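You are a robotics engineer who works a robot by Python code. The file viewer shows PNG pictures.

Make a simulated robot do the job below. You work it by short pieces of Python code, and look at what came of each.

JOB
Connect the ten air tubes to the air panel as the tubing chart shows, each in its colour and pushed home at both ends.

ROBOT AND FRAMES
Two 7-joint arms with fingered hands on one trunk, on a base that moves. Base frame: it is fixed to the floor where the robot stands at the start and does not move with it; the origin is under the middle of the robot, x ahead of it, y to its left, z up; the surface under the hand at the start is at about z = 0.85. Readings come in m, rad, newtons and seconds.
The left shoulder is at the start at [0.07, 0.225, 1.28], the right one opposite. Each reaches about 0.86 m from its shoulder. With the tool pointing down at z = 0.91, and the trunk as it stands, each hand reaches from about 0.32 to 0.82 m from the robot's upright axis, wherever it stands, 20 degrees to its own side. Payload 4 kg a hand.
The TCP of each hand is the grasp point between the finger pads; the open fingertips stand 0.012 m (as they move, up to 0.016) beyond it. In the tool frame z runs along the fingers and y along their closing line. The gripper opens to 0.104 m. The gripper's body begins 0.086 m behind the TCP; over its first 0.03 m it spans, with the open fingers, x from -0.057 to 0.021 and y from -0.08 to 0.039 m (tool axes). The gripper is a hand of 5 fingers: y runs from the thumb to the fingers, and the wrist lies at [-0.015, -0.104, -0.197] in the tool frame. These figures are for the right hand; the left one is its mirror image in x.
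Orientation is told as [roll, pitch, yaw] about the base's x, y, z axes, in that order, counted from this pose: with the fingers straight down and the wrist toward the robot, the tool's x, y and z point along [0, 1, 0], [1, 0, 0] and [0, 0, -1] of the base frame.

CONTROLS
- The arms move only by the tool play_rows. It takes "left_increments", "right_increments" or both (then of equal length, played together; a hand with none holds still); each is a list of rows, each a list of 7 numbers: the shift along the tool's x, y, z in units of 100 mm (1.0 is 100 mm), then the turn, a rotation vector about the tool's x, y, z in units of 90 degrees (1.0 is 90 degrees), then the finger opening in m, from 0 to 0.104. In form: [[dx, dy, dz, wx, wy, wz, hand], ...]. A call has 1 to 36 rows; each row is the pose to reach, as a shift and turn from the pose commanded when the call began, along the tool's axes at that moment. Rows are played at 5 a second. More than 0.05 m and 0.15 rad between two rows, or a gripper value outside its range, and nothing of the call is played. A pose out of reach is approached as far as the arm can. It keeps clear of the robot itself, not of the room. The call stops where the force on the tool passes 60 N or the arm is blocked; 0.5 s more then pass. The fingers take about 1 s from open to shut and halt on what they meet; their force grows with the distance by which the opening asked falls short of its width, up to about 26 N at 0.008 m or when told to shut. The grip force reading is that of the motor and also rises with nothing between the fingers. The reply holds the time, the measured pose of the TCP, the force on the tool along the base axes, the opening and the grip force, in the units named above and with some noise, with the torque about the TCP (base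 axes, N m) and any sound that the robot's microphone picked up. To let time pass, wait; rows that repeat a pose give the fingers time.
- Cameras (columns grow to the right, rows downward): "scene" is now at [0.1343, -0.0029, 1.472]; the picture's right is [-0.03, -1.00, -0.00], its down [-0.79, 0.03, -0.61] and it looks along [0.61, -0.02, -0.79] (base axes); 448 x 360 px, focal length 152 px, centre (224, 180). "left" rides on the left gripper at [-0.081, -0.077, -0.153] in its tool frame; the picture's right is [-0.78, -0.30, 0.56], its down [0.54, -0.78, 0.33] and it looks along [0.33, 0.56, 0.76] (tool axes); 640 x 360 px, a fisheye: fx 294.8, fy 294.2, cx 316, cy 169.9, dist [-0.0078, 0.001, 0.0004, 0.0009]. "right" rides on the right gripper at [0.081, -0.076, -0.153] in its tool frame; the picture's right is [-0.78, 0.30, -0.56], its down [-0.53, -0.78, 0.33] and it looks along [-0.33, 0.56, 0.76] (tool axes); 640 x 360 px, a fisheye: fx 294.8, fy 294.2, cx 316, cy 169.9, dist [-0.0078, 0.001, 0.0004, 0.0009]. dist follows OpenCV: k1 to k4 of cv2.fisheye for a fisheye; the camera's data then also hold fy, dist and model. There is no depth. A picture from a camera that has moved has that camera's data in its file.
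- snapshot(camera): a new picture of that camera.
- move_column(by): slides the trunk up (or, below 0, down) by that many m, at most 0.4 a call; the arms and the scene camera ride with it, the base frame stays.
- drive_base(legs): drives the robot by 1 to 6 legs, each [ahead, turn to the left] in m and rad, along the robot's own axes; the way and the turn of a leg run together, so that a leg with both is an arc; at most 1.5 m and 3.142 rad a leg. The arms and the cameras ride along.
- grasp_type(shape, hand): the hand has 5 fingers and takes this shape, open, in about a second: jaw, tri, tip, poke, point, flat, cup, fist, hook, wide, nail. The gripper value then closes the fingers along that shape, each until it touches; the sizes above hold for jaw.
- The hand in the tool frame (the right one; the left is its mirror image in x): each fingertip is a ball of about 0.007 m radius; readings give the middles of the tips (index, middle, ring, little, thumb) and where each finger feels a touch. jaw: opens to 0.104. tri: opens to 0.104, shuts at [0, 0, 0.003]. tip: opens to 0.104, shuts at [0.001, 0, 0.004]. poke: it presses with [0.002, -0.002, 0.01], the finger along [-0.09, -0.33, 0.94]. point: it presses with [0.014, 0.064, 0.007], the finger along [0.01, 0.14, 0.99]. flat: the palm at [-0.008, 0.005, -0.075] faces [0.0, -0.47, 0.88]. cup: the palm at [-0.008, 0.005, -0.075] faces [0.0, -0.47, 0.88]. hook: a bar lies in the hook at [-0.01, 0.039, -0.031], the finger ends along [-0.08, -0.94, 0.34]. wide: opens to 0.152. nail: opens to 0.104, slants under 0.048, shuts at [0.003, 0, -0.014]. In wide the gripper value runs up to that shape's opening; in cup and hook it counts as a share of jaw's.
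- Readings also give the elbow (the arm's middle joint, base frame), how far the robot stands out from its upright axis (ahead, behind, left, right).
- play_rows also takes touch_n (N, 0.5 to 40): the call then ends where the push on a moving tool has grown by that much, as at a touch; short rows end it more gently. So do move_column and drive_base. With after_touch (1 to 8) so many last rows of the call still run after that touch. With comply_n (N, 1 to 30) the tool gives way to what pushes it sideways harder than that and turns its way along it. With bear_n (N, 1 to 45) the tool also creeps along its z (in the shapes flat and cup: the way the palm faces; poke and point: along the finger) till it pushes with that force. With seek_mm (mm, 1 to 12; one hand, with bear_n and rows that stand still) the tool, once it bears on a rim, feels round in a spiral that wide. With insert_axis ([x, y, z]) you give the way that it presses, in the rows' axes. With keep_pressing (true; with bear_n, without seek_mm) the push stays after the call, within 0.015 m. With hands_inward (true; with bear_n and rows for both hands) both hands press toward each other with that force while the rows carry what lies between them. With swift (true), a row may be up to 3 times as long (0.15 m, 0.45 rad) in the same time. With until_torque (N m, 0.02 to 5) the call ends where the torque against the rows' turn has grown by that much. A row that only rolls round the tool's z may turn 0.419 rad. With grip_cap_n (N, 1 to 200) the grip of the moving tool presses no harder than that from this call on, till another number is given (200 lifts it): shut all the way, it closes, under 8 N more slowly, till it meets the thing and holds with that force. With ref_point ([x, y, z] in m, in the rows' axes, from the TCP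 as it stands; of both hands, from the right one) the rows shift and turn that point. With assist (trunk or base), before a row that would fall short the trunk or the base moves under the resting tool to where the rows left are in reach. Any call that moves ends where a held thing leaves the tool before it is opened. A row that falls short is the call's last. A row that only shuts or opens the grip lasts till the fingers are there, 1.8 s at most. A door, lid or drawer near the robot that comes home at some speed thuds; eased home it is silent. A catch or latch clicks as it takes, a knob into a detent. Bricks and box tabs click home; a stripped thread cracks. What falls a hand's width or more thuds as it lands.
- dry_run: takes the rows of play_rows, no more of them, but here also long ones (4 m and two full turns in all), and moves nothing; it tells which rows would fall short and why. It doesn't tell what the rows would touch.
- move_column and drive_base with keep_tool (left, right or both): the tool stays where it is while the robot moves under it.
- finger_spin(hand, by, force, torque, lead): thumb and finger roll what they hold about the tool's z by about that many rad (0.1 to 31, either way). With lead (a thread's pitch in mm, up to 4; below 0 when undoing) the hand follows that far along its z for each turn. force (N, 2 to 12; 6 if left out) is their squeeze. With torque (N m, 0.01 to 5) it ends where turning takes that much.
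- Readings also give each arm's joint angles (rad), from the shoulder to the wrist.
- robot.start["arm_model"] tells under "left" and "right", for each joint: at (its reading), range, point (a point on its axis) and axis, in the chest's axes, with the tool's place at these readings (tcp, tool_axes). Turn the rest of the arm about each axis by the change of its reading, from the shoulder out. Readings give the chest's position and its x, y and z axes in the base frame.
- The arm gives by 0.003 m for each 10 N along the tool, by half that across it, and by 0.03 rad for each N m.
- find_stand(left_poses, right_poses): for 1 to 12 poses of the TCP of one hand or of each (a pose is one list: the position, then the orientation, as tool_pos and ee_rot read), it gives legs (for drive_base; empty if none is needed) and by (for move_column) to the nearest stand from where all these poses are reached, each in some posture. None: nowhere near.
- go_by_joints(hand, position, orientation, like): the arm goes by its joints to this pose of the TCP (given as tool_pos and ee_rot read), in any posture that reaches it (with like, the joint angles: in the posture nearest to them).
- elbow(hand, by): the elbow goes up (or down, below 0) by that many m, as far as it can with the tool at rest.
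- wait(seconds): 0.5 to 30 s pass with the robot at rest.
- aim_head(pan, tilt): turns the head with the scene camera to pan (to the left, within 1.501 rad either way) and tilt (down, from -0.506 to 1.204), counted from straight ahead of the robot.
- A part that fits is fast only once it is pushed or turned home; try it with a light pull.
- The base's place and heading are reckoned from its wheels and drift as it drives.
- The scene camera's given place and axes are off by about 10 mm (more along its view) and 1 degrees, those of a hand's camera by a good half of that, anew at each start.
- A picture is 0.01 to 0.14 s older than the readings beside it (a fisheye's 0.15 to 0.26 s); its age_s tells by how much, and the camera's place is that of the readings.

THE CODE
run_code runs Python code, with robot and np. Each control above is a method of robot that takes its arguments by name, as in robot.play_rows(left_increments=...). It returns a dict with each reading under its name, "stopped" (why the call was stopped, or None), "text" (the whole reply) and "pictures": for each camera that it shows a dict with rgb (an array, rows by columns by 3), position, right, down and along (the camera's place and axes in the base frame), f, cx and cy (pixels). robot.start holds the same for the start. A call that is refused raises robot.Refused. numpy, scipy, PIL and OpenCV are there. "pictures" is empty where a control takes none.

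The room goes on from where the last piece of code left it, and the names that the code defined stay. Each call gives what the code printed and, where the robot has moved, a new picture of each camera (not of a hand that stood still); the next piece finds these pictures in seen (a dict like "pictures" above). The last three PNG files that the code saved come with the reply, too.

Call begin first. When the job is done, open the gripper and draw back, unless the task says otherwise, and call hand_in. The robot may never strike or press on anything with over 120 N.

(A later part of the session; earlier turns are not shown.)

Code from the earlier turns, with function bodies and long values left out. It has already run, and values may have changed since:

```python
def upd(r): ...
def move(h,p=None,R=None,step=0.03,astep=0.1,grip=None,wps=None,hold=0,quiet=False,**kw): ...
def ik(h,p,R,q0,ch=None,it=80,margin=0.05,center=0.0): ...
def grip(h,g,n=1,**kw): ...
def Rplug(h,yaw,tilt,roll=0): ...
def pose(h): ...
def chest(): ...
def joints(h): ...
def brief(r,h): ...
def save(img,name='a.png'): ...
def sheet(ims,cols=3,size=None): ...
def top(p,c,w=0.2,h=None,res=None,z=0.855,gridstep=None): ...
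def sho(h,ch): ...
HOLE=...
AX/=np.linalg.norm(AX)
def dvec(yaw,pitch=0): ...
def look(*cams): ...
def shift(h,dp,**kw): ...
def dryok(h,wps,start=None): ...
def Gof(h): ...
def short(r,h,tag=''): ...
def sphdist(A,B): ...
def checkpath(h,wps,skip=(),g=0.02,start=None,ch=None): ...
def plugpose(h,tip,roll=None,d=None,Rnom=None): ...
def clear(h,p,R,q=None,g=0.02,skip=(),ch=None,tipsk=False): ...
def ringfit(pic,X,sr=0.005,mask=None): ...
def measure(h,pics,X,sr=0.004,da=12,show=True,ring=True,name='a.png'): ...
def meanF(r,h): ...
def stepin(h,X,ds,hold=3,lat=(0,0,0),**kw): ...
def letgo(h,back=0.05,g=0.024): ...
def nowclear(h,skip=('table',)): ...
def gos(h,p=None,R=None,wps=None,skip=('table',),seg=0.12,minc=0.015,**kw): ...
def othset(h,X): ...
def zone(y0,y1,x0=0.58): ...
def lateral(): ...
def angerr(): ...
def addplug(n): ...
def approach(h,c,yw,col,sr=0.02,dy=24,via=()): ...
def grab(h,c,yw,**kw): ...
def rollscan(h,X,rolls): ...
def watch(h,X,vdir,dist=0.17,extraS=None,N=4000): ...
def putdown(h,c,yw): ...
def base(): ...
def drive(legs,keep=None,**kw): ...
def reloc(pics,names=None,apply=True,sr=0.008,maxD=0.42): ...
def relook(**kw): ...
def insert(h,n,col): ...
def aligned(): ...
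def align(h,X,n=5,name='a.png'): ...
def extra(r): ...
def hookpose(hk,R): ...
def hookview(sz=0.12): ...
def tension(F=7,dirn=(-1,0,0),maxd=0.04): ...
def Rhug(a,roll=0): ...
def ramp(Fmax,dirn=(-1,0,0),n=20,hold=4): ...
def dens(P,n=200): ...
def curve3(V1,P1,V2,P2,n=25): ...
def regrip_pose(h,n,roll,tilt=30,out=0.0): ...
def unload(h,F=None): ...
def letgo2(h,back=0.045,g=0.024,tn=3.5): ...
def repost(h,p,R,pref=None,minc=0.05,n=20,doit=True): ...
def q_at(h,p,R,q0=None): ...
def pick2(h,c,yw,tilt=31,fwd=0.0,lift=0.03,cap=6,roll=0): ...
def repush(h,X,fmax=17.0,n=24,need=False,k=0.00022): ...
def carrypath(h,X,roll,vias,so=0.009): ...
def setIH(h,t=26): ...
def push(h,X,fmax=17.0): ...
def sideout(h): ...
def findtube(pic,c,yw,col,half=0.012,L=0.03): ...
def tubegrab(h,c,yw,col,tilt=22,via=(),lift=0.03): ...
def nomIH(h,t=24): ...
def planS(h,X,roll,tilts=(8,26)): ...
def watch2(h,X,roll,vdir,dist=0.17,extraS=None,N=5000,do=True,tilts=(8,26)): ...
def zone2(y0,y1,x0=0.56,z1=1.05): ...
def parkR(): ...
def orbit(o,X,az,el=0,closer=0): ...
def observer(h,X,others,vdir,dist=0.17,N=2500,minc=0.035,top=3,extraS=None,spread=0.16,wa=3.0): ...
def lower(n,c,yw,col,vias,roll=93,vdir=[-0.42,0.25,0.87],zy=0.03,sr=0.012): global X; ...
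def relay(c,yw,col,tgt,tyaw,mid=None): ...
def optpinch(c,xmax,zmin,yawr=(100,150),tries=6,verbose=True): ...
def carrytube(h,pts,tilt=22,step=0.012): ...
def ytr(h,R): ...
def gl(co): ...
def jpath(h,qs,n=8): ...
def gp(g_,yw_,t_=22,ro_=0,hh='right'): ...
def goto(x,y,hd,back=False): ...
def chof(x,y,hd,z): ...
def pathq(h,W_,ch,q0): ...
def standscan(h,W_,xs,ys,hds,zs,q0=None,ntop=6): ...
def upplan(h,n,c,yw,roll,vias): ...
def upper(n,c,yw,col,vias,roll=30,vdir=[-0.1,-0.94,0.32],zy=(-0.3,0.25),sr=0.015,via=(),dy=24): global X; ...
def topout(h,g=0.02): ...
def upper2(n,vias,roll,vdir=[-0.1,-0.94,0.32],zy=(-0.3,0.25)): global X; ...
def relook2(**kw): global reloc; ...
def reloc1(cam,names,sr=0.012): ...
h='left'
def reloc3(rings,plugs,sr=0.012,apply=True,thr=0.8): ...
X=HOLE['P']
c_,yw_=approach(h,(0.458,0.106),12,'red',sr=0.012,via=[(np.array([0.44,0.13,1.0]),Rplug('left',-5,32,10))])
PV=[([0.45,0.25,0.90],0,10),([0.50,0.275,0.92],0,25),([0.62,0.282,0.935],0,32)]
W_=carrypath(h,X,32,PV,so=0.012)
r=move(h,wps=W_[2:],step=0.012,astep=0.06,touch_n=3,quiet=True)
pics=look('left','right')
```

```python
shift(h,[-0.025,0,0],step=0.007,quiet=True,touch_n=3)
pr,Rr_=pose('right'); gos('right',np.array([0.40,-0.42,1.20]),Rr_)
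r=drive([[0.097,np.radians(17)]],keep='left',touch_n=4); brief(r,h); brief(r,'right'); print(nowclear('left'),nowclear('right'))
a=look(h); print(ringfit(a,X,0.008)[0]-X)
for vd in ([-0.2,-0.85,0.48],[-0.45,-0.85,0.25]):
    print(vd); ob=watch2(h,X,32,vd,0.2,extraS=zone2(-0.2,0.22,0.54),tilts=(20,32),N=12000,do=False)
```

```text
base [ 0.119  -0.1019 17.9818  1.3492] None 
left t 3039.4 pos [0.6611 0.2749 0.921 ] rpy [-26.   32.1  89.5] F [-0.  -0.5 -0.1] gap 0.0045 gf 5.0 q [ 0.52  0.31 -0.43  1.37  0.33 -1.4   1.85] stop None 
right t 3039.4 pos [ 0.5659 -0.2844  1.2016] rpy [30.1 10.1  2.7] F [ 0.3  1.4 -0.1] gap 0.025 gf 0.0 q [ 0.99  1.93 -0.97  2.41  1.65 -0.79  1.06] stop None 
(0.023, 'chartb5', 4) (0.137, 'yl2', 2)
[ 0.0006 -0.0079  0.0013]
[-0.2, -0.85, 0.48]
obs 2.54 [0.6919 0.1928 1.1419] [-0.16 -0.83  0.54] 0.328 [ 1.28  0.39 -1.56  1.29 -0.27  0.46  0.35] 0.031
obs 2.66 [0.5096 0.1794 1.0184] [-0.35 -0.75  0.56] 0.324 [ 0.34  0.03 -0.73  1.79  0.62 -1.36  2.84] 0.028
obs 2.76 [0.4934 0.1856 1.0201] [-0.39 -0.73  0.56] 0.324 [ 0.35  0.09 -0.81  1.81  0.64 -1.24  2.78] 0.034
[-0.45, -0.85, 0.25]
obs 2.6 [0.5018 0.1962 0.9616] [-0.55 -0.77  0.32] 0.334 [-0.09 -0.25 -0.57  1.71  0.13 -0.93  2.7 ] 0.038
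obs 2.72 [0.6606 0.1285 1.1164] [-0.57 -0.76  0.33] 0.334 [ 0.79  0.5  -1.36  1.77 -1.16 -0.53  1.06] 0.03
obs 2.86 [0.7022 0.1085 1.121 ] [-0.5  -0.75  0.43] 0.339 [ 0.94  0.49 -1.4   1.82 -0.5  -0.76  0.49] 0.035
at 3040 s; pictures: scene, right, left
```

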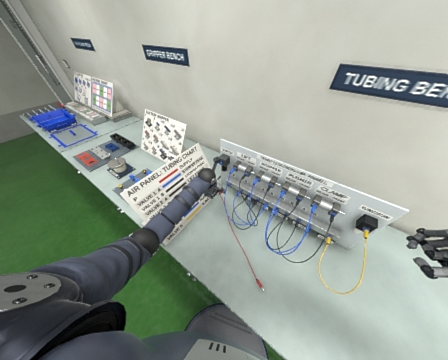

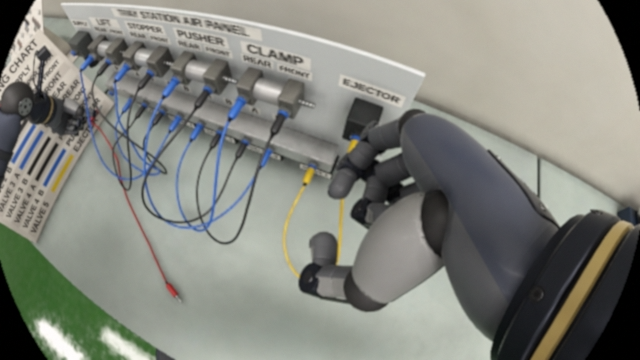

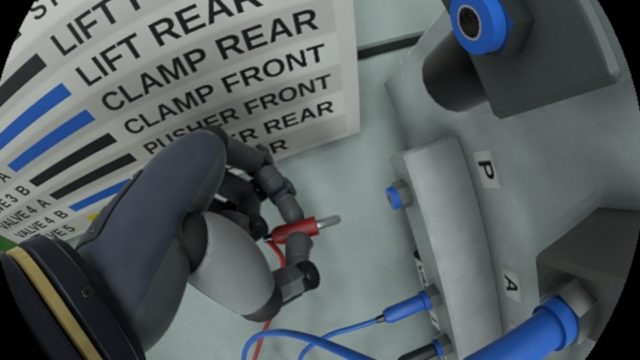

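```python
reloc1('left',['P'],0.012); reloc1('left',['P'],0.005)
r=move(h,*plugpose(h,X-0.013*AX,32),step=0.006,touch_n=3,quiet=True); short(r,h)
if watch2(h,X,32,[-0.4,-0.8,0.42],0.21,extraS=zone2(-0.2,0.22,0.54),tilts=(20,32),N=14000):
    measure(h,look(h,'right'),X,sr=0.004,da=12)
```

```text
P 0.96 [ 0.9 -8.2  0. ]
P 0.96 [0. 0. 0.]
 G [0.6814 0.2843 0.9318] F [ 0.3 -0.5  0.2] gap 0.0045 gf 4.6 touch  [[-0.003, 0.0022, -0.0095], [-0.0035, -0.008, -0.011]] 
obs 2.2 [0.4744 0.147  0.9851] [-0.44 -0.79  0.43] 0.353 [ 0.18  0.24 -0.83  1.92  0.58 -1.02  2.63] 0.027
obs 2.27 [0.4742 0.1458 0.9846] [-0.44 -0.76  0.47] 0.351 [ 0.24  0.24 -0.86  1.93  0.55 -1.14  2.65] 0.04
obs 2.36 [0.5545 0.1848 1.076 ] [-0.39 -0.8   0.46] 0.356 [-0.   -0.21 -0.46  1.89  0.43 -0.96  2.75] 0.026
ring [(0.97, array([-0.3,  0.1, -0.1])), (0.89, array([-1.4,  0.4, -0.6]))]
fits [(0.56, (1.1, -3.0, -2.7)), (0.42, (2.4, 0.3, -1.8))]
tip-hole mm: along -11.2  y -3.6 z 0.8 | plug yaw -2.9 pitch -0.6 | err 0.08 IH (array([-0.001 , -0.0046, -0.0116]), array([-0.8826, -0.0386,  0.4685]))
at 3051 s; pictures: scene, right, left, a.png
```

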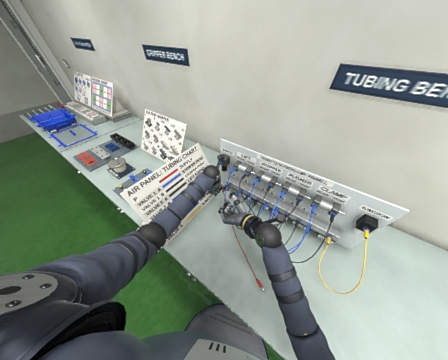

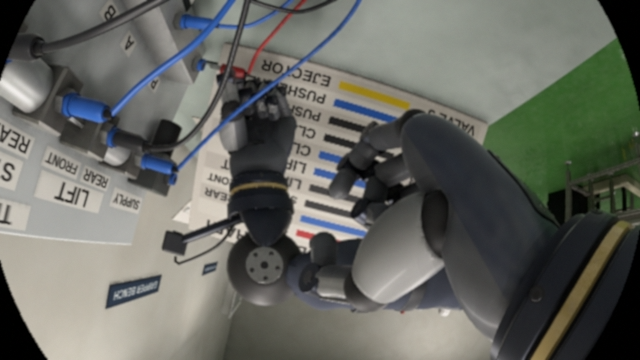

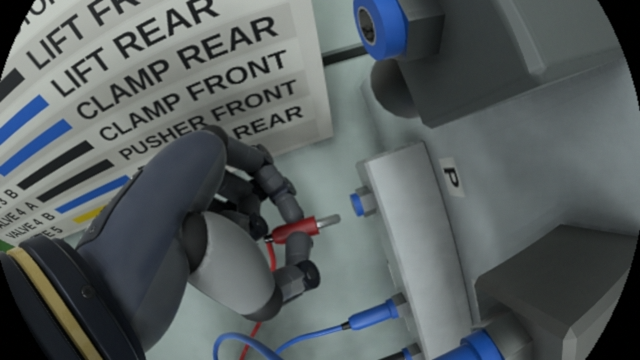

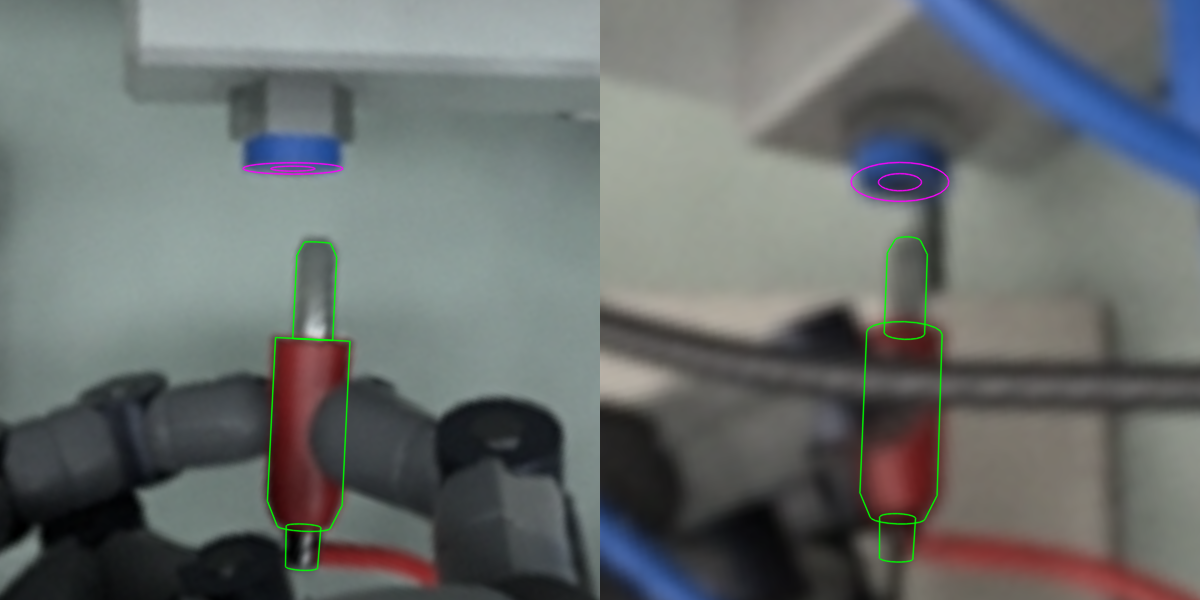

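```python
print(align(h,X)); print(clear(h,pose(h)[0]+0.019*AX,pose(h)[1],g=0.006,tipsk=True))
```

```text
ring [(0.97, array([-1.2,  0.9, -0.3])), (0.9, array([-1.4,  0.4, -0.6]))]
fits [(0.57, (0.4, -0.8, 0.3)), (0.39, (1.5, -1.1, -1.8))]
tip-hole mm: along -5.3  y -0.6 z -3.4 | plug yaw -0.7 pitch -5.8 | err 0.28 IH (array([-0.0008, -0.0051, -0.0105]), array([-0.8355,  0.0052,  0.5495]))
ring [(0.96, array([ 0.3,  0.9, -0.1])), (0.9, array([-1.4,  0.4, -0.6]))]
fits [(0.57, (0.1, 0.8, 0.0)), (0.44, (-0.0, 1.0, 6.0))]
tip-hole mm: along -6.6  y 0.7 z 3.6 | plug yaw 0.9 pitch 6.6 | err 0.10 IH (array([-0.0005, -0.0039, -0.0101]), array([-0.8893, -0.0433,  0.4552]))
ring [(0.97, array([-0.6,  0.9, -0.2])), (0.9, array([-1.2,  0.2, -0.8]))]
fits [(0.56, (1.3, 1.6, 0.6)), (0.4, (2.2, 1.0, -0.9))]
tip-hole mm: along -5.3  y -0.2 z -0.2 | plug yaw 0.3 pitch -0.7 | err 0.43 IH (array([-0.0025, -0.0029, -0.0105]), array([-0.885 , -0.0302,  0.4645]))
True
(0.02, 'chartb5', 4)
at 3056 s; pictures: scene, left, a.png
```

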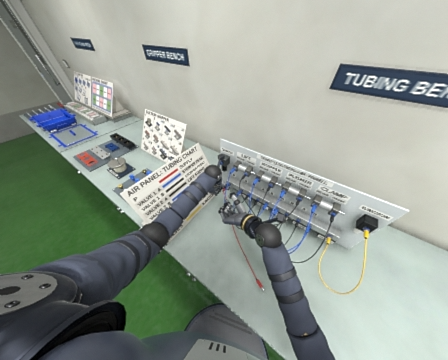

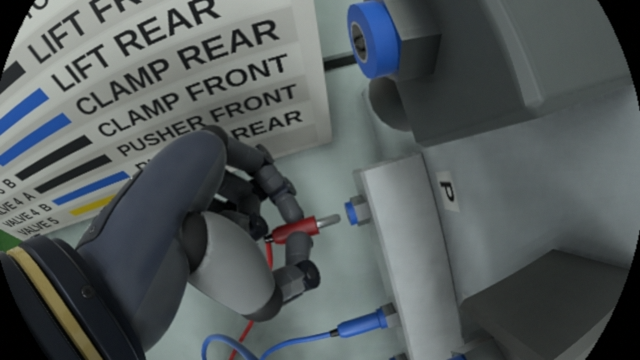

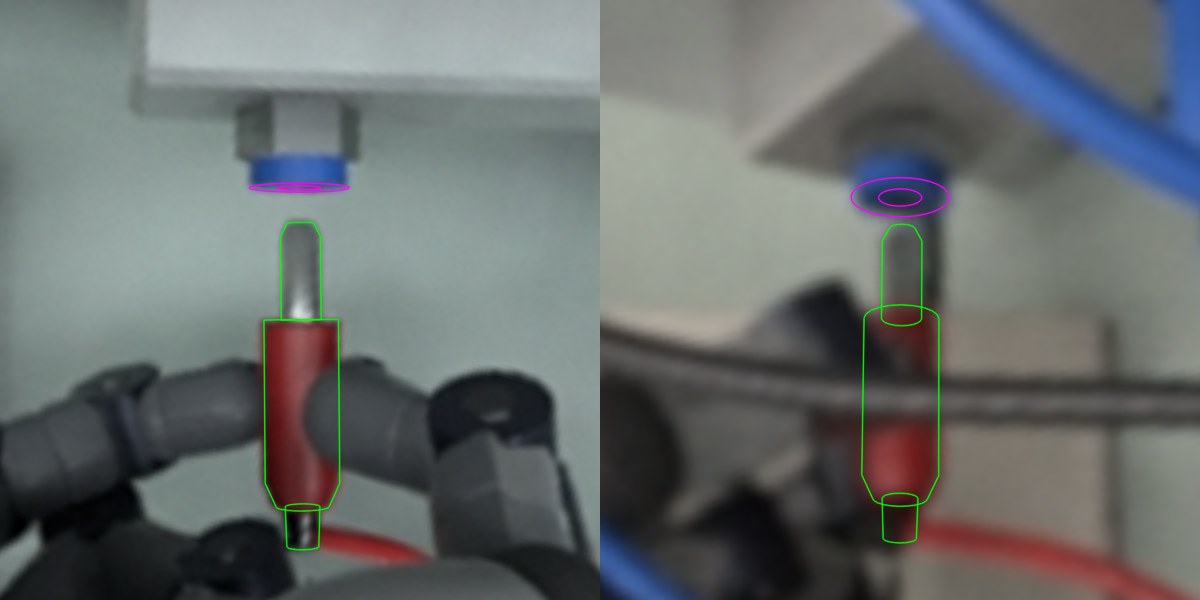

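```python
ok=insert(h,'P','red'); print(ok)
if ok:
    print(unload(h)); p_,R_=pose(h); W_=[(p_-R_[:,2]*0.035-0.012*AX,R_)]; print(dryok(h,W_),checkpath(h,W_,g=0.02))
```

```text
0.5:0.3 2.0:0.1 2.7:0.2 3.8:2.2 5.1:3.0 in  [[-0.0041, 0.0035, -0.009], [-0.002, -0.0075, -0.0112]]
0.1:4.0(0.3) 2.3:2.9(1.1) 5.2:2.7(0.4) 5.5:4.9(0.8) 5.9:5.8(0.3) 6.3:7.8(0.8) 7.4:8.3(0.4) 8.0:10.7(0.8) 9.8:8.6(1.1) 10.1:9.3(0.9) 12.2:9.4(1.1)[heard: snap] 12.4:12.5(0.5) 13.6:13.6(0.9) 13.6:15.0(1.1) 13.7:17.7(0.7) F [-17.7  -0.4   0.4] gf 26.1 None  [[-0.0022, 0.0028, -0.0092], [-0.0043, -0.0076, -0.0088]]
HOME P
True
[-1.4981  2.1888 -0.77  ]
(True, 'every row is in reach') ((0.011, 'p_P', 1), 0.0, array([ 0.61,  0.28, -0.4 ,  1.32,  0.31, -1.45,  1.86]))
at 3080 s; pictures: scene, left, b.png
```

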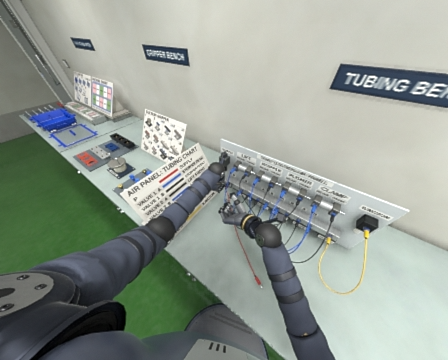

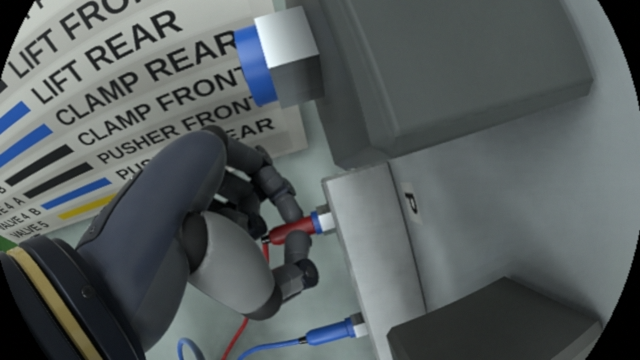

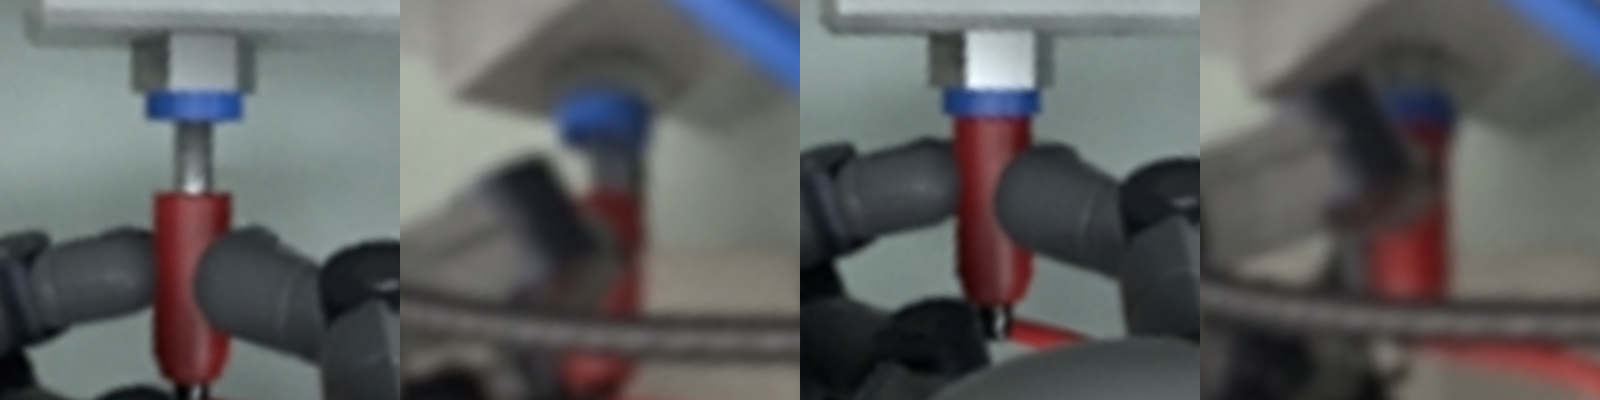

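```python
pr,Rr_=pose('right'); r=gos('right',wps=[(pr+[-0.04,-0.08,0.08],Rr_),gp([0.50,-0.35,1.18],85,30,10)],seg=0.3); brief(r,'right')
grip(h,0.02,4); p_,R_=pose(h); p1_=p_-R_[:,2]*0.03-0.008*AX
r=move(h,p1_,R_,step=0.005,touch_n=3,quiet=True); short(r,h)
if not r['stopped']:
    W_=[(p1_+[-0.10,0.0,0.02],R_),(p1_+[-0.17,-0.02,0.07],R_)]; print(checkpath(h,W_,g=0.02)); r=move(h,wps=W_,step=0.015,touch_n=3,quiet=True); short(r,h)
pics=look('left','right'); save(top(pics[1],[0.48,0.05],0.8,0.45,0.0008,gridstep=0.05),'c.png'); save(sheet(pics,1),'b.png')
```

```text
Traceback (most recent call last):
  File "code350", line 1, in <module>
    pr,Rr_=pose('right'); r=gos('right',wps=[(pr+[-0.04,-0.08,0.08],Rr_),gp([0.50,-0.35,1.18],85,30,10)],seg=0.3); brief(r,'right')
                            ~~~^^^^^^^^^^^^^^^^^^^^^^^^^^^^^^^^^^^^^^^^^^^^^^^^^^^^^^^^^^^^^^^^^^^^^^^^^^^^^^^^^^
  File "code71", line 5, in gos
    if not ok: raise Exception(t)
               ^^^^^^^^^^^^^^^^^^
Exception: right hand would fall short: row 8, 9, 10, 11, 12, 13, 14, 15, 16, 17, 18, 19 (row 8: joint 4 at its end (1 is at the shoulder); short by 0.027 m and 0.122 rad; the last pose is in reach with the trunk moved by -0.05 m; with assist the robot looks for a place from which the rows are in reach)
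at 3080 s; pictures: scene
```

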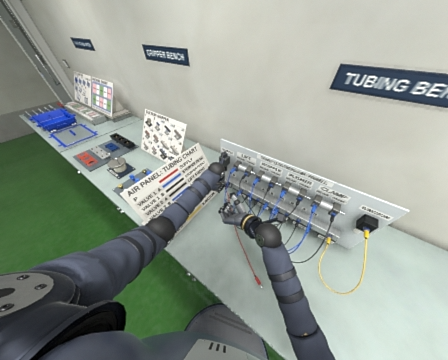

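```python
pr,Rr_=pose('right'); W_=[(pr+[0.0,-0.09,0.11],Rr_)]; print(dryok('right',W_),checkpath('right',W_))
if dryok('right',W_)[0]: r=gos('right',wps=W_,seg=0.3); brief(r,'right')
grip(h,0.02,4); p_,R_=pose(h); p1_=p_-R_[:,2]*0.03-0.008*AX
r=move(h,p1_,R_,step=0.005,touch_n=3,quiet=True); short(r,h)
if not r['stopped']:
    W_=[(p1_+[-0.10,0.0,0.02],R_),(p1_+[-0.14,-0.0,0.07],R_)]; cp=checkpath(h,W_,g=0.02); print(cp,dryok(h,W_))
    if cp[0][0]>0.012: r=move(h,wps=W_,step=0.015,touch_n=3,quiet=True); short(r,h)
pics=look('left','right'); save(sheet(pics,1),'b.png')
```

```text
(True, 'every row is in reach') ((0.036, 'v12u', 2), 0.0, array([ 0.07, -0.17, -0.33,  2.29,  0.5 , -1.4 ,  2.89]))
right t 3081.3 pos [0.5538 0.0939 1.1856] rpy [-136.2   71.3  109.4] F [-0.5  1.1  0.8] gap 0.0248 gf 0.1 q [ 0.11 -0.04 -0.39  2.3   0.54 -1.33  3.01] stop None 
 G [0.6842 0.3013 0.9568] F [0.1 0.2 0.2] gap 0.0209 gf 0.1 touch None 
((0.022, 'chartb5', 3), 0.0, array([ 0.33,  0.51, -0.29,  1.96,  0.45, -1.74,  1.98])) (True, 'every row is in reach')
 G [0.5467 0.2969 1.0235] F [-0.5  0.6 -1. ] gap 0.0209 gf 0.1 touch None
at 3092 s; pictures: scene, right, left, b.png
```

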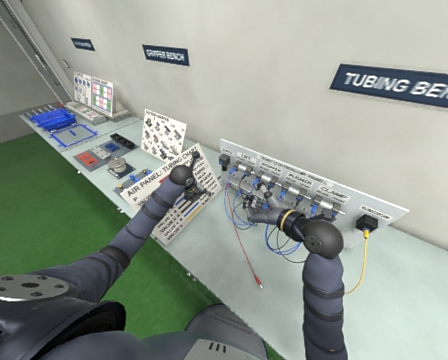

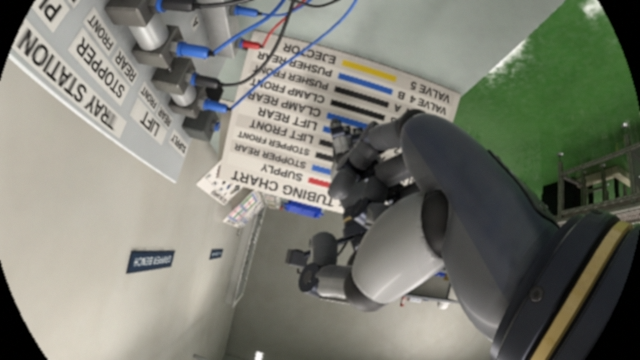

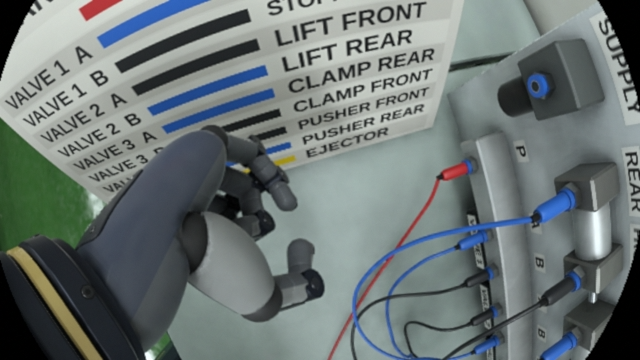

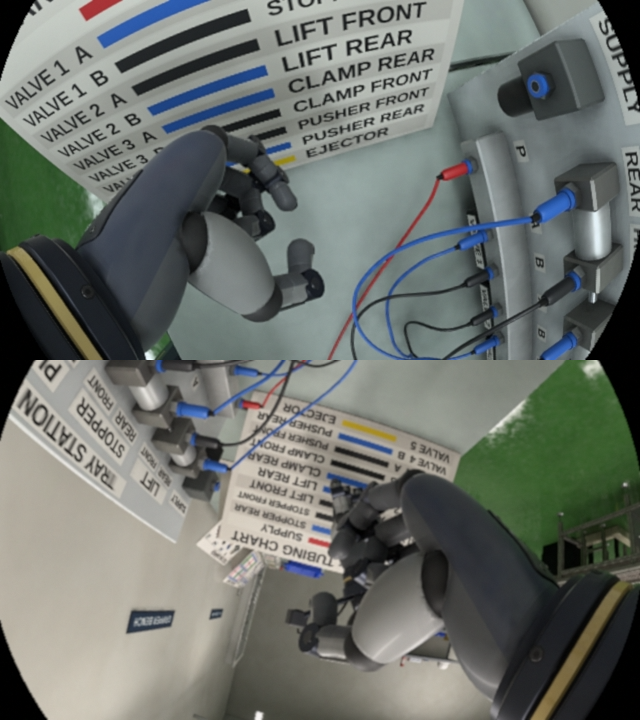

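```python
r=upd(robot.move_column(by=0.09)); print(nowclear('left'),nowclear('right'))
r=drive([[-0.13,0],[0,np.radians(-23)]]); print(nowclear('left'),nowclear('right')); brief(r,'left'); brief(r,'right')
W_=[gp([0.50,-0.30,1.28],70,45,40),gp([0.50,-0.45,1.22],85,30,10)]; print(dryok('right',W_),checkpath('right',W_))
if dryok('right',W_)[0]: r=gos('right',wps=W_,seg=0.3); brief(r,'right')
pics=look('left','right'); save(top(pics[1],[0.48,0.05],0.8,0.45,0.0008,gridstep=0.05),'c.png')
```

```text
(0.096, 'v12u', 1) (0.168, 'v4u', 4)
base [-0.0055 -0.1321 -4.4987  1.4396] None 
(0.054, 'v12u', 2) (0.213, 'v3u2', 2)
left t 3096.7 pos [0.5398 0.0561 1.1016] rpy [-25.8  32.   69.9] F [0.4 0.8 0.2] gap 0.0209 gf 0.0 q [ 0.32  0.49 -0.28  1.96  0.43 -1.75  1.96] stop None 
right t 3096.7 pos [ 0.4687 -0.125   1.2763] rpy [-136.7   71.    86.5] F [-0.4 -0.7 -0.1] gap 0.0248 gf 0.1 q [ 0.11 -0.04 -0.39  2.29  0.54 -1.33  3.01] stop None 
(True, 'every row is in reach') ((0.161, 'other', 0), 0.0, array([ 0.68,  1.13, -0.62,  1.85,  1.39, -1.1 ,  0.73]))
right t 3103.6 pos [ 0.498  -0.4456  1.2052] rpy [30.  10.  -5.2] F [-0.  -0.7 -0.4] gap 0.0248 gf 0.1 q [ 0.47  0.9  -0.23  1.85  1.22 -1.37  0.66] stop None
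at 3104 s; pictures: scene, right, left, c.png
```

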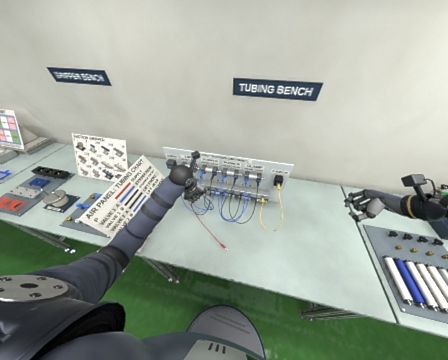

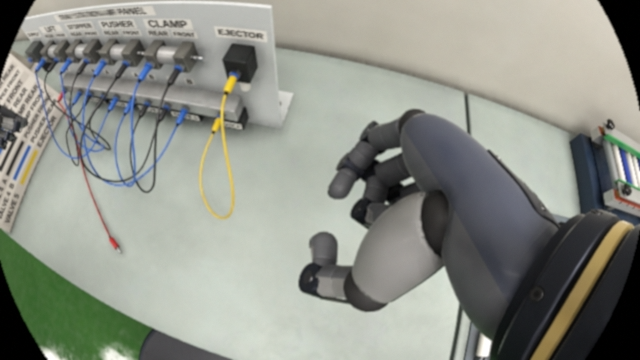

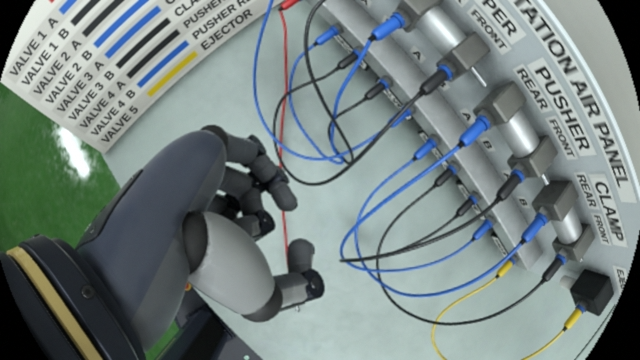

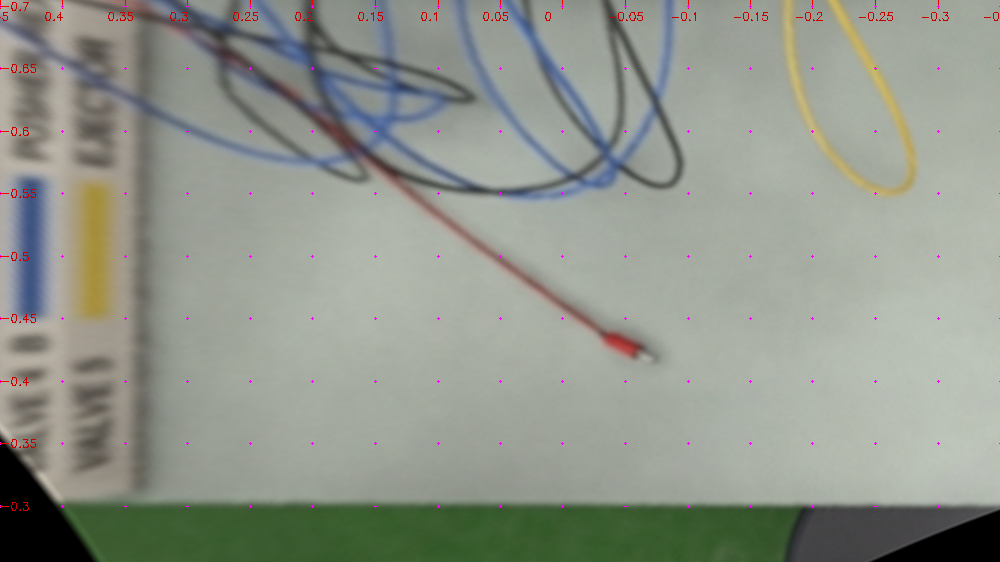

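```python
reloc3([],[('right','v5'),('right','ejector')],0.015); print(base())
X=HOLE['supply']
SV=[([0.37,0.0,0.92],-112,0),([0.36,0.16,1.0],-80,8),([0.47,0.29,1.08],-30,20),([0.63,0.326,1.07],-5,30)]
W_=upplan(h,'supply',(0.428,-0.06),-115,30,SV); W0=[(np.array([0.44,0.0,1.10]),Rplug(h,-80,30,15))]
print(dryok(h,W0+W_),checkpath(h,W0+W_[:-1],('table',),g=0.006))
o=pathq(h,[pose(h)]+W0+W_,chest(),joints(h)); print(np.array([np.r_[q_,e_] for q_,e_ in o]).round(2))
```

```text
plug yellow [ 0.704  -0.2197  0.9307] -4.8 ncc 0.819
v5 [1.9 8.9 0. ]
plug yellow [ 0.7017 -0.2742  1.0604] 4.0 ncc 0.98
ejector [0.  8.8 0. ]
rot 0.0 shift [-1.  -8.8]
[-0.0062 -0.142  -4.4696  1.4395]
(True, 'every row is in reach') ((0.026, 'v4l', 6), 0.0, array([ 0.66,  0.68, -0.23,  0.98,  0.55, -1.22,  1.73]))
[[ 0.34  0.55 -0.33  1.96  0.48 -1.72  2.02  0.  ]
 [ 0.27  0.64 -0.36  2.05  0.54 -1.59  1.85  0.  ]
 [ 0.22  0.73 -0.39  2.12  0.6  -1.46  1.68  0.  ]
 [ 0.18  0.81 -0.42  2.17  0.67 -1.33  1.49  0.  ]
 [ 0.17  0.89 -0.47  2.21  0.73 -1.2   1.3   0.  ]
 [ 0.12  0.87 -0.58  2.03  0.75 -0.89  1.    0.  ]
 [ 0.17  0.84 -0.74  1.78  0.91 -0.61  0.61  0.  ]
 [ 0.31  0.77 -0.99  1.48  1.39 -0.39 -0.04  0.  ]
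 [ 0.27  0.62 -1.    1.32  1.46 -0.33 -0.2   0.  ]
 [ 0.21  0.81 -1.    1.55  1.24 -0.29  0.1   0.  ]
 [ 0.1   0.98 -0.92  1.73  1.09 -0.28  0.28  0.  ]
 [-0.12  1.1  -0.7   1.85  0.9  -0.28  0.61  0.  ]
 [-0.42  1.21 -0.41  1.94  0.75 -0.28  0.93  0.  ]
 [-0.85  1.29  0.01  2.    0.65 -0.27  1.21  0.  ]
 [-0.91  1.22  0.24  2.01  0.76 -0.46  1.33  0.  ]
 [-0.8   1.12  0.35  1.99  0.83 -0.72  1.45  0.  ]
 [-0.62  1.09  0.37  1.95  0.84 -0.98  1.63  0.  ]
 [-0.08  1.15 -0.1   1.7   0.88 -1.05  1.84  0.  ]
 [ 0.36  0.95 -0.28  1.37  0.8  -1.2   1.87  0.  ]
 [ 0.58  0.81 -0.36  1.12  0.69 -1.2   1.85  0.  ]
 [ 0.69  0.74 -0.39  0.98  0.66 -1.18  1.8   0.  ]
 [ 0.82  0.67 -0.41  0.77  0.63 -1.13  1.72  0.  ]]
at 3105 s; pictures: scene
```

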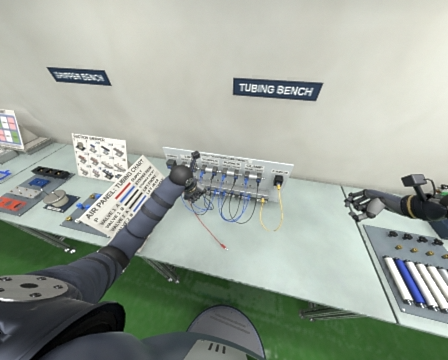

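```python
SV=[([0.42,-0.04,0.95],-105,10),([0.42,0.13,1.04],-65,20),([0.48,0.29,1.08],-28,25),([0.63,0.326,1.07],-5,30)]
W_=upplan(h,'supply',(0.428,-0.06),-115,30,SV)
for b_ in [(-0.006,-0.142,-4.5,1.44),(-0.006,-0.142,-4.5,1.36),(-0.006,-0.142,8,1.36),(-0.05,-0.14,8,1.36)]:
  for q3 in (-0.9,-0.2):
    o=pathq(h,W_,chof(*b_),np.array([0.1,0.8,q3,1.5,1.3,-0.7,-0.2])); print(b_,q3,np.array([q_[5] for q_,e_ in o]).round(2),round(max(e_ for q_,e_ in o),3),o[1][0].round(2),o[-1][0].round(2))
```

```text
(-0.006, -0.142, -4.5, 1.44) -0.9 [-0.53 -0.46 -0.57 -0.76 -0.77 -0.78 -0.75 -0.74 -0.81 -0.94 -1.   -1.17 -1.18 -1.16 -1.12] 0.0 [ 0.16  0.54 -0.77  1.32  1.36 -0.46 -0.25] [ 0.83  0.68 -0.45  0.77  0.66 -1.12  1.73]
(-0.006, -0.142, -4.5, 1.44) -0.2 [-0.67 -0.58 -0.68 -0.86 -0.88 -0.91 -0.95 -0.99 -1.07 -1.16 -1.2  -1.26 -1.23 -1.2  -1.15] 0.0 [ 0.07  0.45 -0.57  1.32  1.26 -0.58 -0.32] [ 0.8   0.64 -0.32  0.77  0.56 -1.15  1.69]
(-0.006, -0.142, -4.5, 1.36) -0.9 [-0.61 -0.53 -0.7  -0.89 -0.88 -0.82 -0.47 -0.43 -0.43 -0.48 -1.06 -1.33 -1.35 -1.34 -1.3 ] 0.0 [ 0.18  0.7  -0.8   1.64  1.1  -0.53  0.19] [ 0.89  0.77 -0.49  0.95  0.71 -1.3   1.79]
(-0.006, -0.142, -4.5, 1.36) -0.2 [-0.75 -0.66 -0.82 -1.01 -1.01 -1.   -1.02 -1.12 -1.22 -1.31 -1.22 -1.34 -1.36 -1.34 -1.3 ] 0.0 [ 0.06  0.6  -0.59  1.64  1.07 -0.66  0.06] [ 0.88  0.77 -0.48  0.95  0.7  -1.3   1.79]
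(-0.006, -0.142, 8, 1.36) -0.9 [-0.77 -0.67 -0.83 -1.02 -1.06 -1.11 -1.15 -1.15 -1.18 -1.24 -1.37 -1.4  -1.34 -1.29 -1.19] 0.0 [ 0.35  0.48 -0.9   1.48  1.13 -0.67  0.03] [ 1.16  0.4  -0.63  0.55  0.63 -1.19  1.67]
(-0.006, -0.142, 8, 1.36) -0.2 [-0.86 -0.75 -0.9  -1.09 -1.13 -1.18 -1.23 -1.23 -1.26 -1.31 -1.41 -1.43 -1.36 -1.3  -1.19] 0.0 [ 0.28  0.42 -0.77  1.48  1.09 -0.75 -0.03] [ 1.16  0.39 -0.59  0.55  0.59 -1.19  1.66]
(-0.05, -0.14, 8, 1.36) -0.9 [-0.81 -0.71 -0.84 -1.01 -1.07 -1.13 -1.2  -1.21 -1.25 -1.3  -1.37 -1.35 -1.23 -1.05 -1.14] 0.026 [ 0.43  0.39 -0.88  1.31  1.21 -0.71 -0.08] [ 1.21  0.36 -0.73  0.48  0.66 -1.14  1.7 ]
(-0.05, -0.14, 8, 1.36) -0.2 [-0.87 -0.77 -0.9  -1.07 -1.13 -1.19 -1.26 -1.27 -1.3  -1.35 -1.4  -1.37 -1.24 -1.06 -1.15] 0.026 [ 0.39  0.35 -0.78  1.31  1.16 -0.77 -0.11] [ 1.2   0.35 -0.68  0.48  0.61 -1.15  1.69]
at 3105 s; pictures: none, as the robot has not moved
```

```python
r=gos(h,np.array([0.42,-0.08,1.17]),Rplug(h,-90,30,15),seg=0.3); 
r=drive([[0.04,np.radians(12.5)]]); r=upd(robot.move_column(by=-0.07)); print(nowclear('left'),nowclear('right'))
reloc3([],[('right','v5'),('right','ejector')],0.012); grip(h,0.024,2)
c_,yw_=approach(h,(0.428,-0.06),-115,'red',sr=0.015,via=[(np.array([0.42,-0.03,0.99]),Rplug(h,-110,30,0))])
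Rg=Rplug(h,yw_,32); pg=c_-Rg@Gof(h); nomIH(h,26)
W_=[(pg-[0,0,0.004],Rg)]+carrypath(h,X,30,SV)+[plugpose(h,X+0.02*AX,30)]; ok,t=dryok(h,W_); cp=checkpath(h,W_[:-1],('table',),g=0.006); print(t,cp)
o=pathq(h,[pose(h)]+W_,chest(),joints(h)); print(np.array([q_[5] for q_,e_ in o]).round(2))
```

```text
base [ 0.0321 -0.141   7.6545  1.4397] None 
(0.113, 'v4u', 2) (0.079, 'yl2', 2)
plug yellow [ 0.6997 -0.227   0.9307] -1.1 ncc 0.972
v5 [-2.4  1.5  0. ]
plug yellow [ 0.6998 -0.2825  1.0604] 3.6 ncc 0.978
ejector [-1.9  0.5  0. ]
rot 0.0 shift [ 2.1 -1. ]
plug red [ 0.4297 -0.0577  0.856 ] -117.9 ncc 0.982
left t 3117.7 pos [ 0.4476 -0.0251  0.8923] rpy [-29.9   0.  -25. ] F [-1.  -0.2  0.1] gap 0.0233 gf 0.0 q [ 0.25  0.6  -0.77  1.7   1.06 -0.78  0.1 ] stop None 
every row is in reach ((0.023, 'v3l', 4), 0.0, array([ 0.93,  0.62, -0.62,  1.05,  0.7 , -1.36,  1.81]))
[-0.76 -0.67 -0.82 -1.04 -1.08 -1.11 -1.12 -1.1  -1.12 -1.17 -1.37 -1.44 -1.41 -1.37 -1.31]
at 3118 s; pictures: scene, right, left, a.png
```

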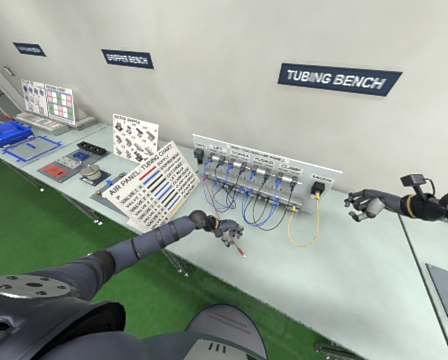

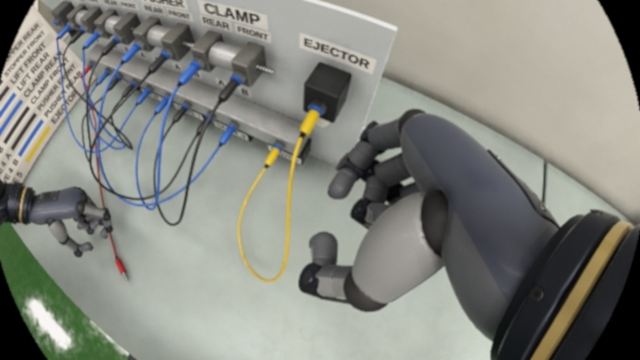

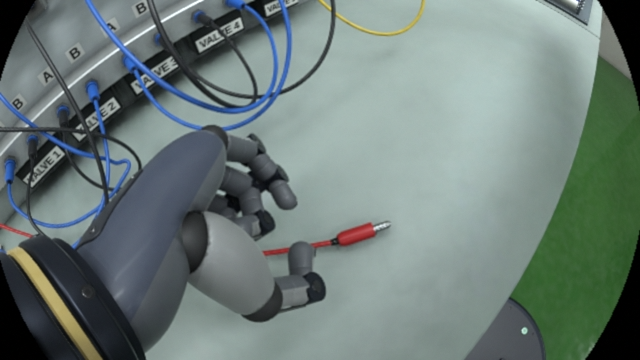

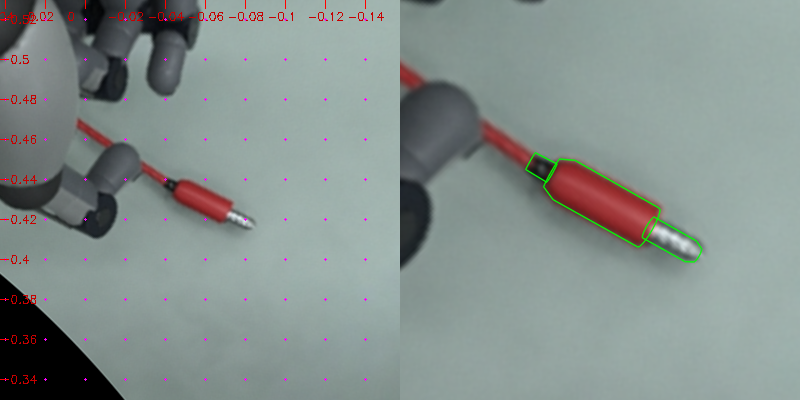

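```python
SV=[([0.40,0.0,0.91],-112,5),([0.39,0.13,0.99],-80,15),([0.46,0.29,1.08],-30,25),([0.63,0.326,1.07],-5,30)]
W_=[(pg-[0,0,0.004],Rg)]+carrypath(h,X,30,SV)+[plugpose(h,X+0.02*AX,30)]; ok,t=dryok(h,W_); cp=checkpath(h,W_[:-1],('table',),g=0.006); print(t,cp)
o=pathq(h,[pose(h)]+W_,chest(),joints(h)); q6_=np.array([q_[5] for q_,e_ in o]); print(q6_.round(2))
if ok and q6_.max()<-0.45 and pick2(h,c_,yw_,tilt=32,cap=5):
    setIH(h,26); r=gos(h,wps=carrypath(h,X,30,SV)[:3],step=0.02,astep=0.1,seg=0.3); brief(r,h)
pics=look('left','right'); save(sheet(pics,1),'b.png')
```

```text
every row is in reach ((0.023, 'v3l', 4), 0.0, array([ 0.92,  0.61, -0.6 ,  1.05,  0.69, -1.36,  1.81]))
[-0.76 -0.67 -0.73 -0.81 -0.83 -0.84 -0.85 -0.89 -1.   -1.33 -1.42 -1.45 -1.41 -1.38 -1.32]
down G [ 0.4296 -0.0577  0.8583] F [0.1 0.2 1.1] gap 0.0243 gf 0.0 touch  [[0.0032, 0.023, -0.0083], [0.0016, -0.0218, -0.0081]] STOP stopped in row 6 (left hand): the force on the tool changed by as much
shut G [ 0.4285 -0.0579  0.8583] F [ 0.6 -0.3  2.3] gap 0.007 gf 4.6 touch  [[-0.0007, 0.0069, -0.012], [-0.0029, -0.0073, -0.015]] 
8mm G [ 0.4288 -0.0573  0.8655] F [ 0.5  0.3 -0.1] gap 0.0062 gf 2.7 touch  [[-0.003, 0.004, -0.0141], [-0.0022, -0.0066, -0.0149]] 
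lift G [ 0.4282 -0.0573  0.8874] F [-0.3 -0.  -0.3] gap 0.0062 gf 2.5 touch  [[-0.0034, 0.0045, -0.0141], [-0.0012, -0.0074, -0.0137]] 
left t 3132.6 pos [0.438  0.3005 1.0689] rpy [-26.   25.1  60. ] F [-0.4 -0.7  0.3] gap 0.0062 gf 2.7 q [-0.14  1.25  0.03  2.03  1.07 -1.2   1.6 ] stop None
at 3133 s; pictures: scene, left, b.png
```

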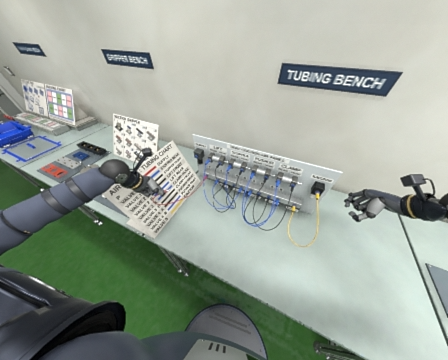

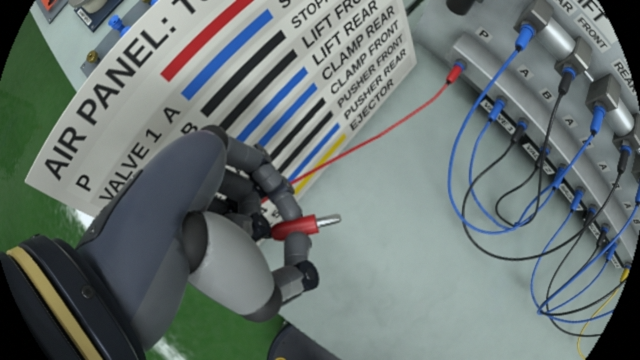

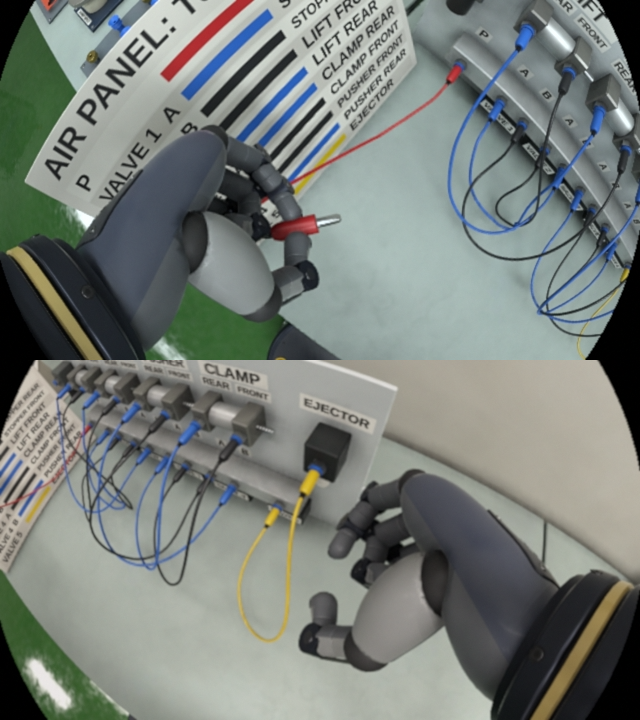

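```python
pr,Rr_=pose('right'); gos('right',np.array([0.45,-0.42,1.22]),Rr_)
r=gos(h,wps=[plugpose(h,np.array([0.56,0.31,1.08]),28,d=dvec(np.radians(-18)))],step=0.02,seg=0.3)
r=drive([[0.10,np.radians(12)]],keep='left'); brief(r,h); print(nowclear('left'),nowclear('right'))
reloc1('left',['supply'],0.012); reloc1('left',['supply'],0.005)
W_=carrypath(h,X,30,SV[3:])+[plugpose(h,X+0.02*AX,30)]; print(dryok(h,W_),checkpath(h,W_[:-1],g=0.006))
if dryok(h,W_)[0]: upper2('supply',SV[3:],30,vdir=[-0.15,-0.93,0.34],zy=(-0.2,0.28))
```

```text
base [ 0.1309 -0.1199 19.3664  1.3693] None 
left t 3140.0 pos [0.5396 0.3096 1.0709] rpy [-26.3  27.7  72.1] F [ 0.1 -0.7 -0.5] gap 0.0058 gf 3.2 q [ 0.45  0.87 -0.42  1.95  0.84 -1.52  1.73] stop None 
(0.065, 'chartb13', 6) (0.13, 'panel', 3)
supply 0.89 [-1.4 -0.9  0. ]
supply 0.92 [0.2 0.1 0. ]
(True, 'every row is in reach') ((0.031, 'c_supply', 1), 0.0, array([ 0.82,  0.52, -0.64,  1.38,  0.63, -1.49,  1.9 ]))
 G [0.6008 0.3328 1.0736] F [-0.7 -0.3 -0.6] gap 0.0058 gf 2.8 touch  [[-0.0034, 0.0038, -0.0131], [-0.0034, -0.0072, -0.0127]] 
 G [0.6803 0.3312 1.0603] F [0.5 1.2 0. ] gap 0.0057 gf 3.0 touch  [[-0.0031, 0.0041, -0.0129], [-0.003, -0.0071, -0.0134]] 
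obs 2.12 [0.7395 0.2564 1.2227] [-0.13 -0.93  0.34] 0.245 [ 1.3   0.2  -1.56  1.07  0.47  0.42 -0.3 ] 0.029
obs 2.12 [0.5669 0.2668 1.1239] [-0.13 -0.95  0.27] 0.222 [ 0.71 -0.04 -0.77  1.3   1.37 -1.07  2.84] 0.027
obs 2.18 [0.5434 0.2241 1.1332] [-0.14 -0.92  0.38] 0.262 [ 0.68  0.08 -0.79  1.52  1.3  -1.16  2.77] 0.043
ring [(0.97, array([ 1. , -0.4,  0.2])), (0.93, array([-1.3, -0.2, -1.2]))]
fits [(0.56, (0.2, -0.3, -4.5)), (0.46, (0.3, 0.7, 3.3))]
tip-hole mm: along -11.4  y -0.5 z 0.2 | plug yaw -3.5 pitch 4.7 | err 0.01 IH (array([-0.0008, -0.0008, -0.0115]), array([-0.9097, -0.1032,  0.4022]))
at 3156 s; pictures: scene, right, left, a.png
```

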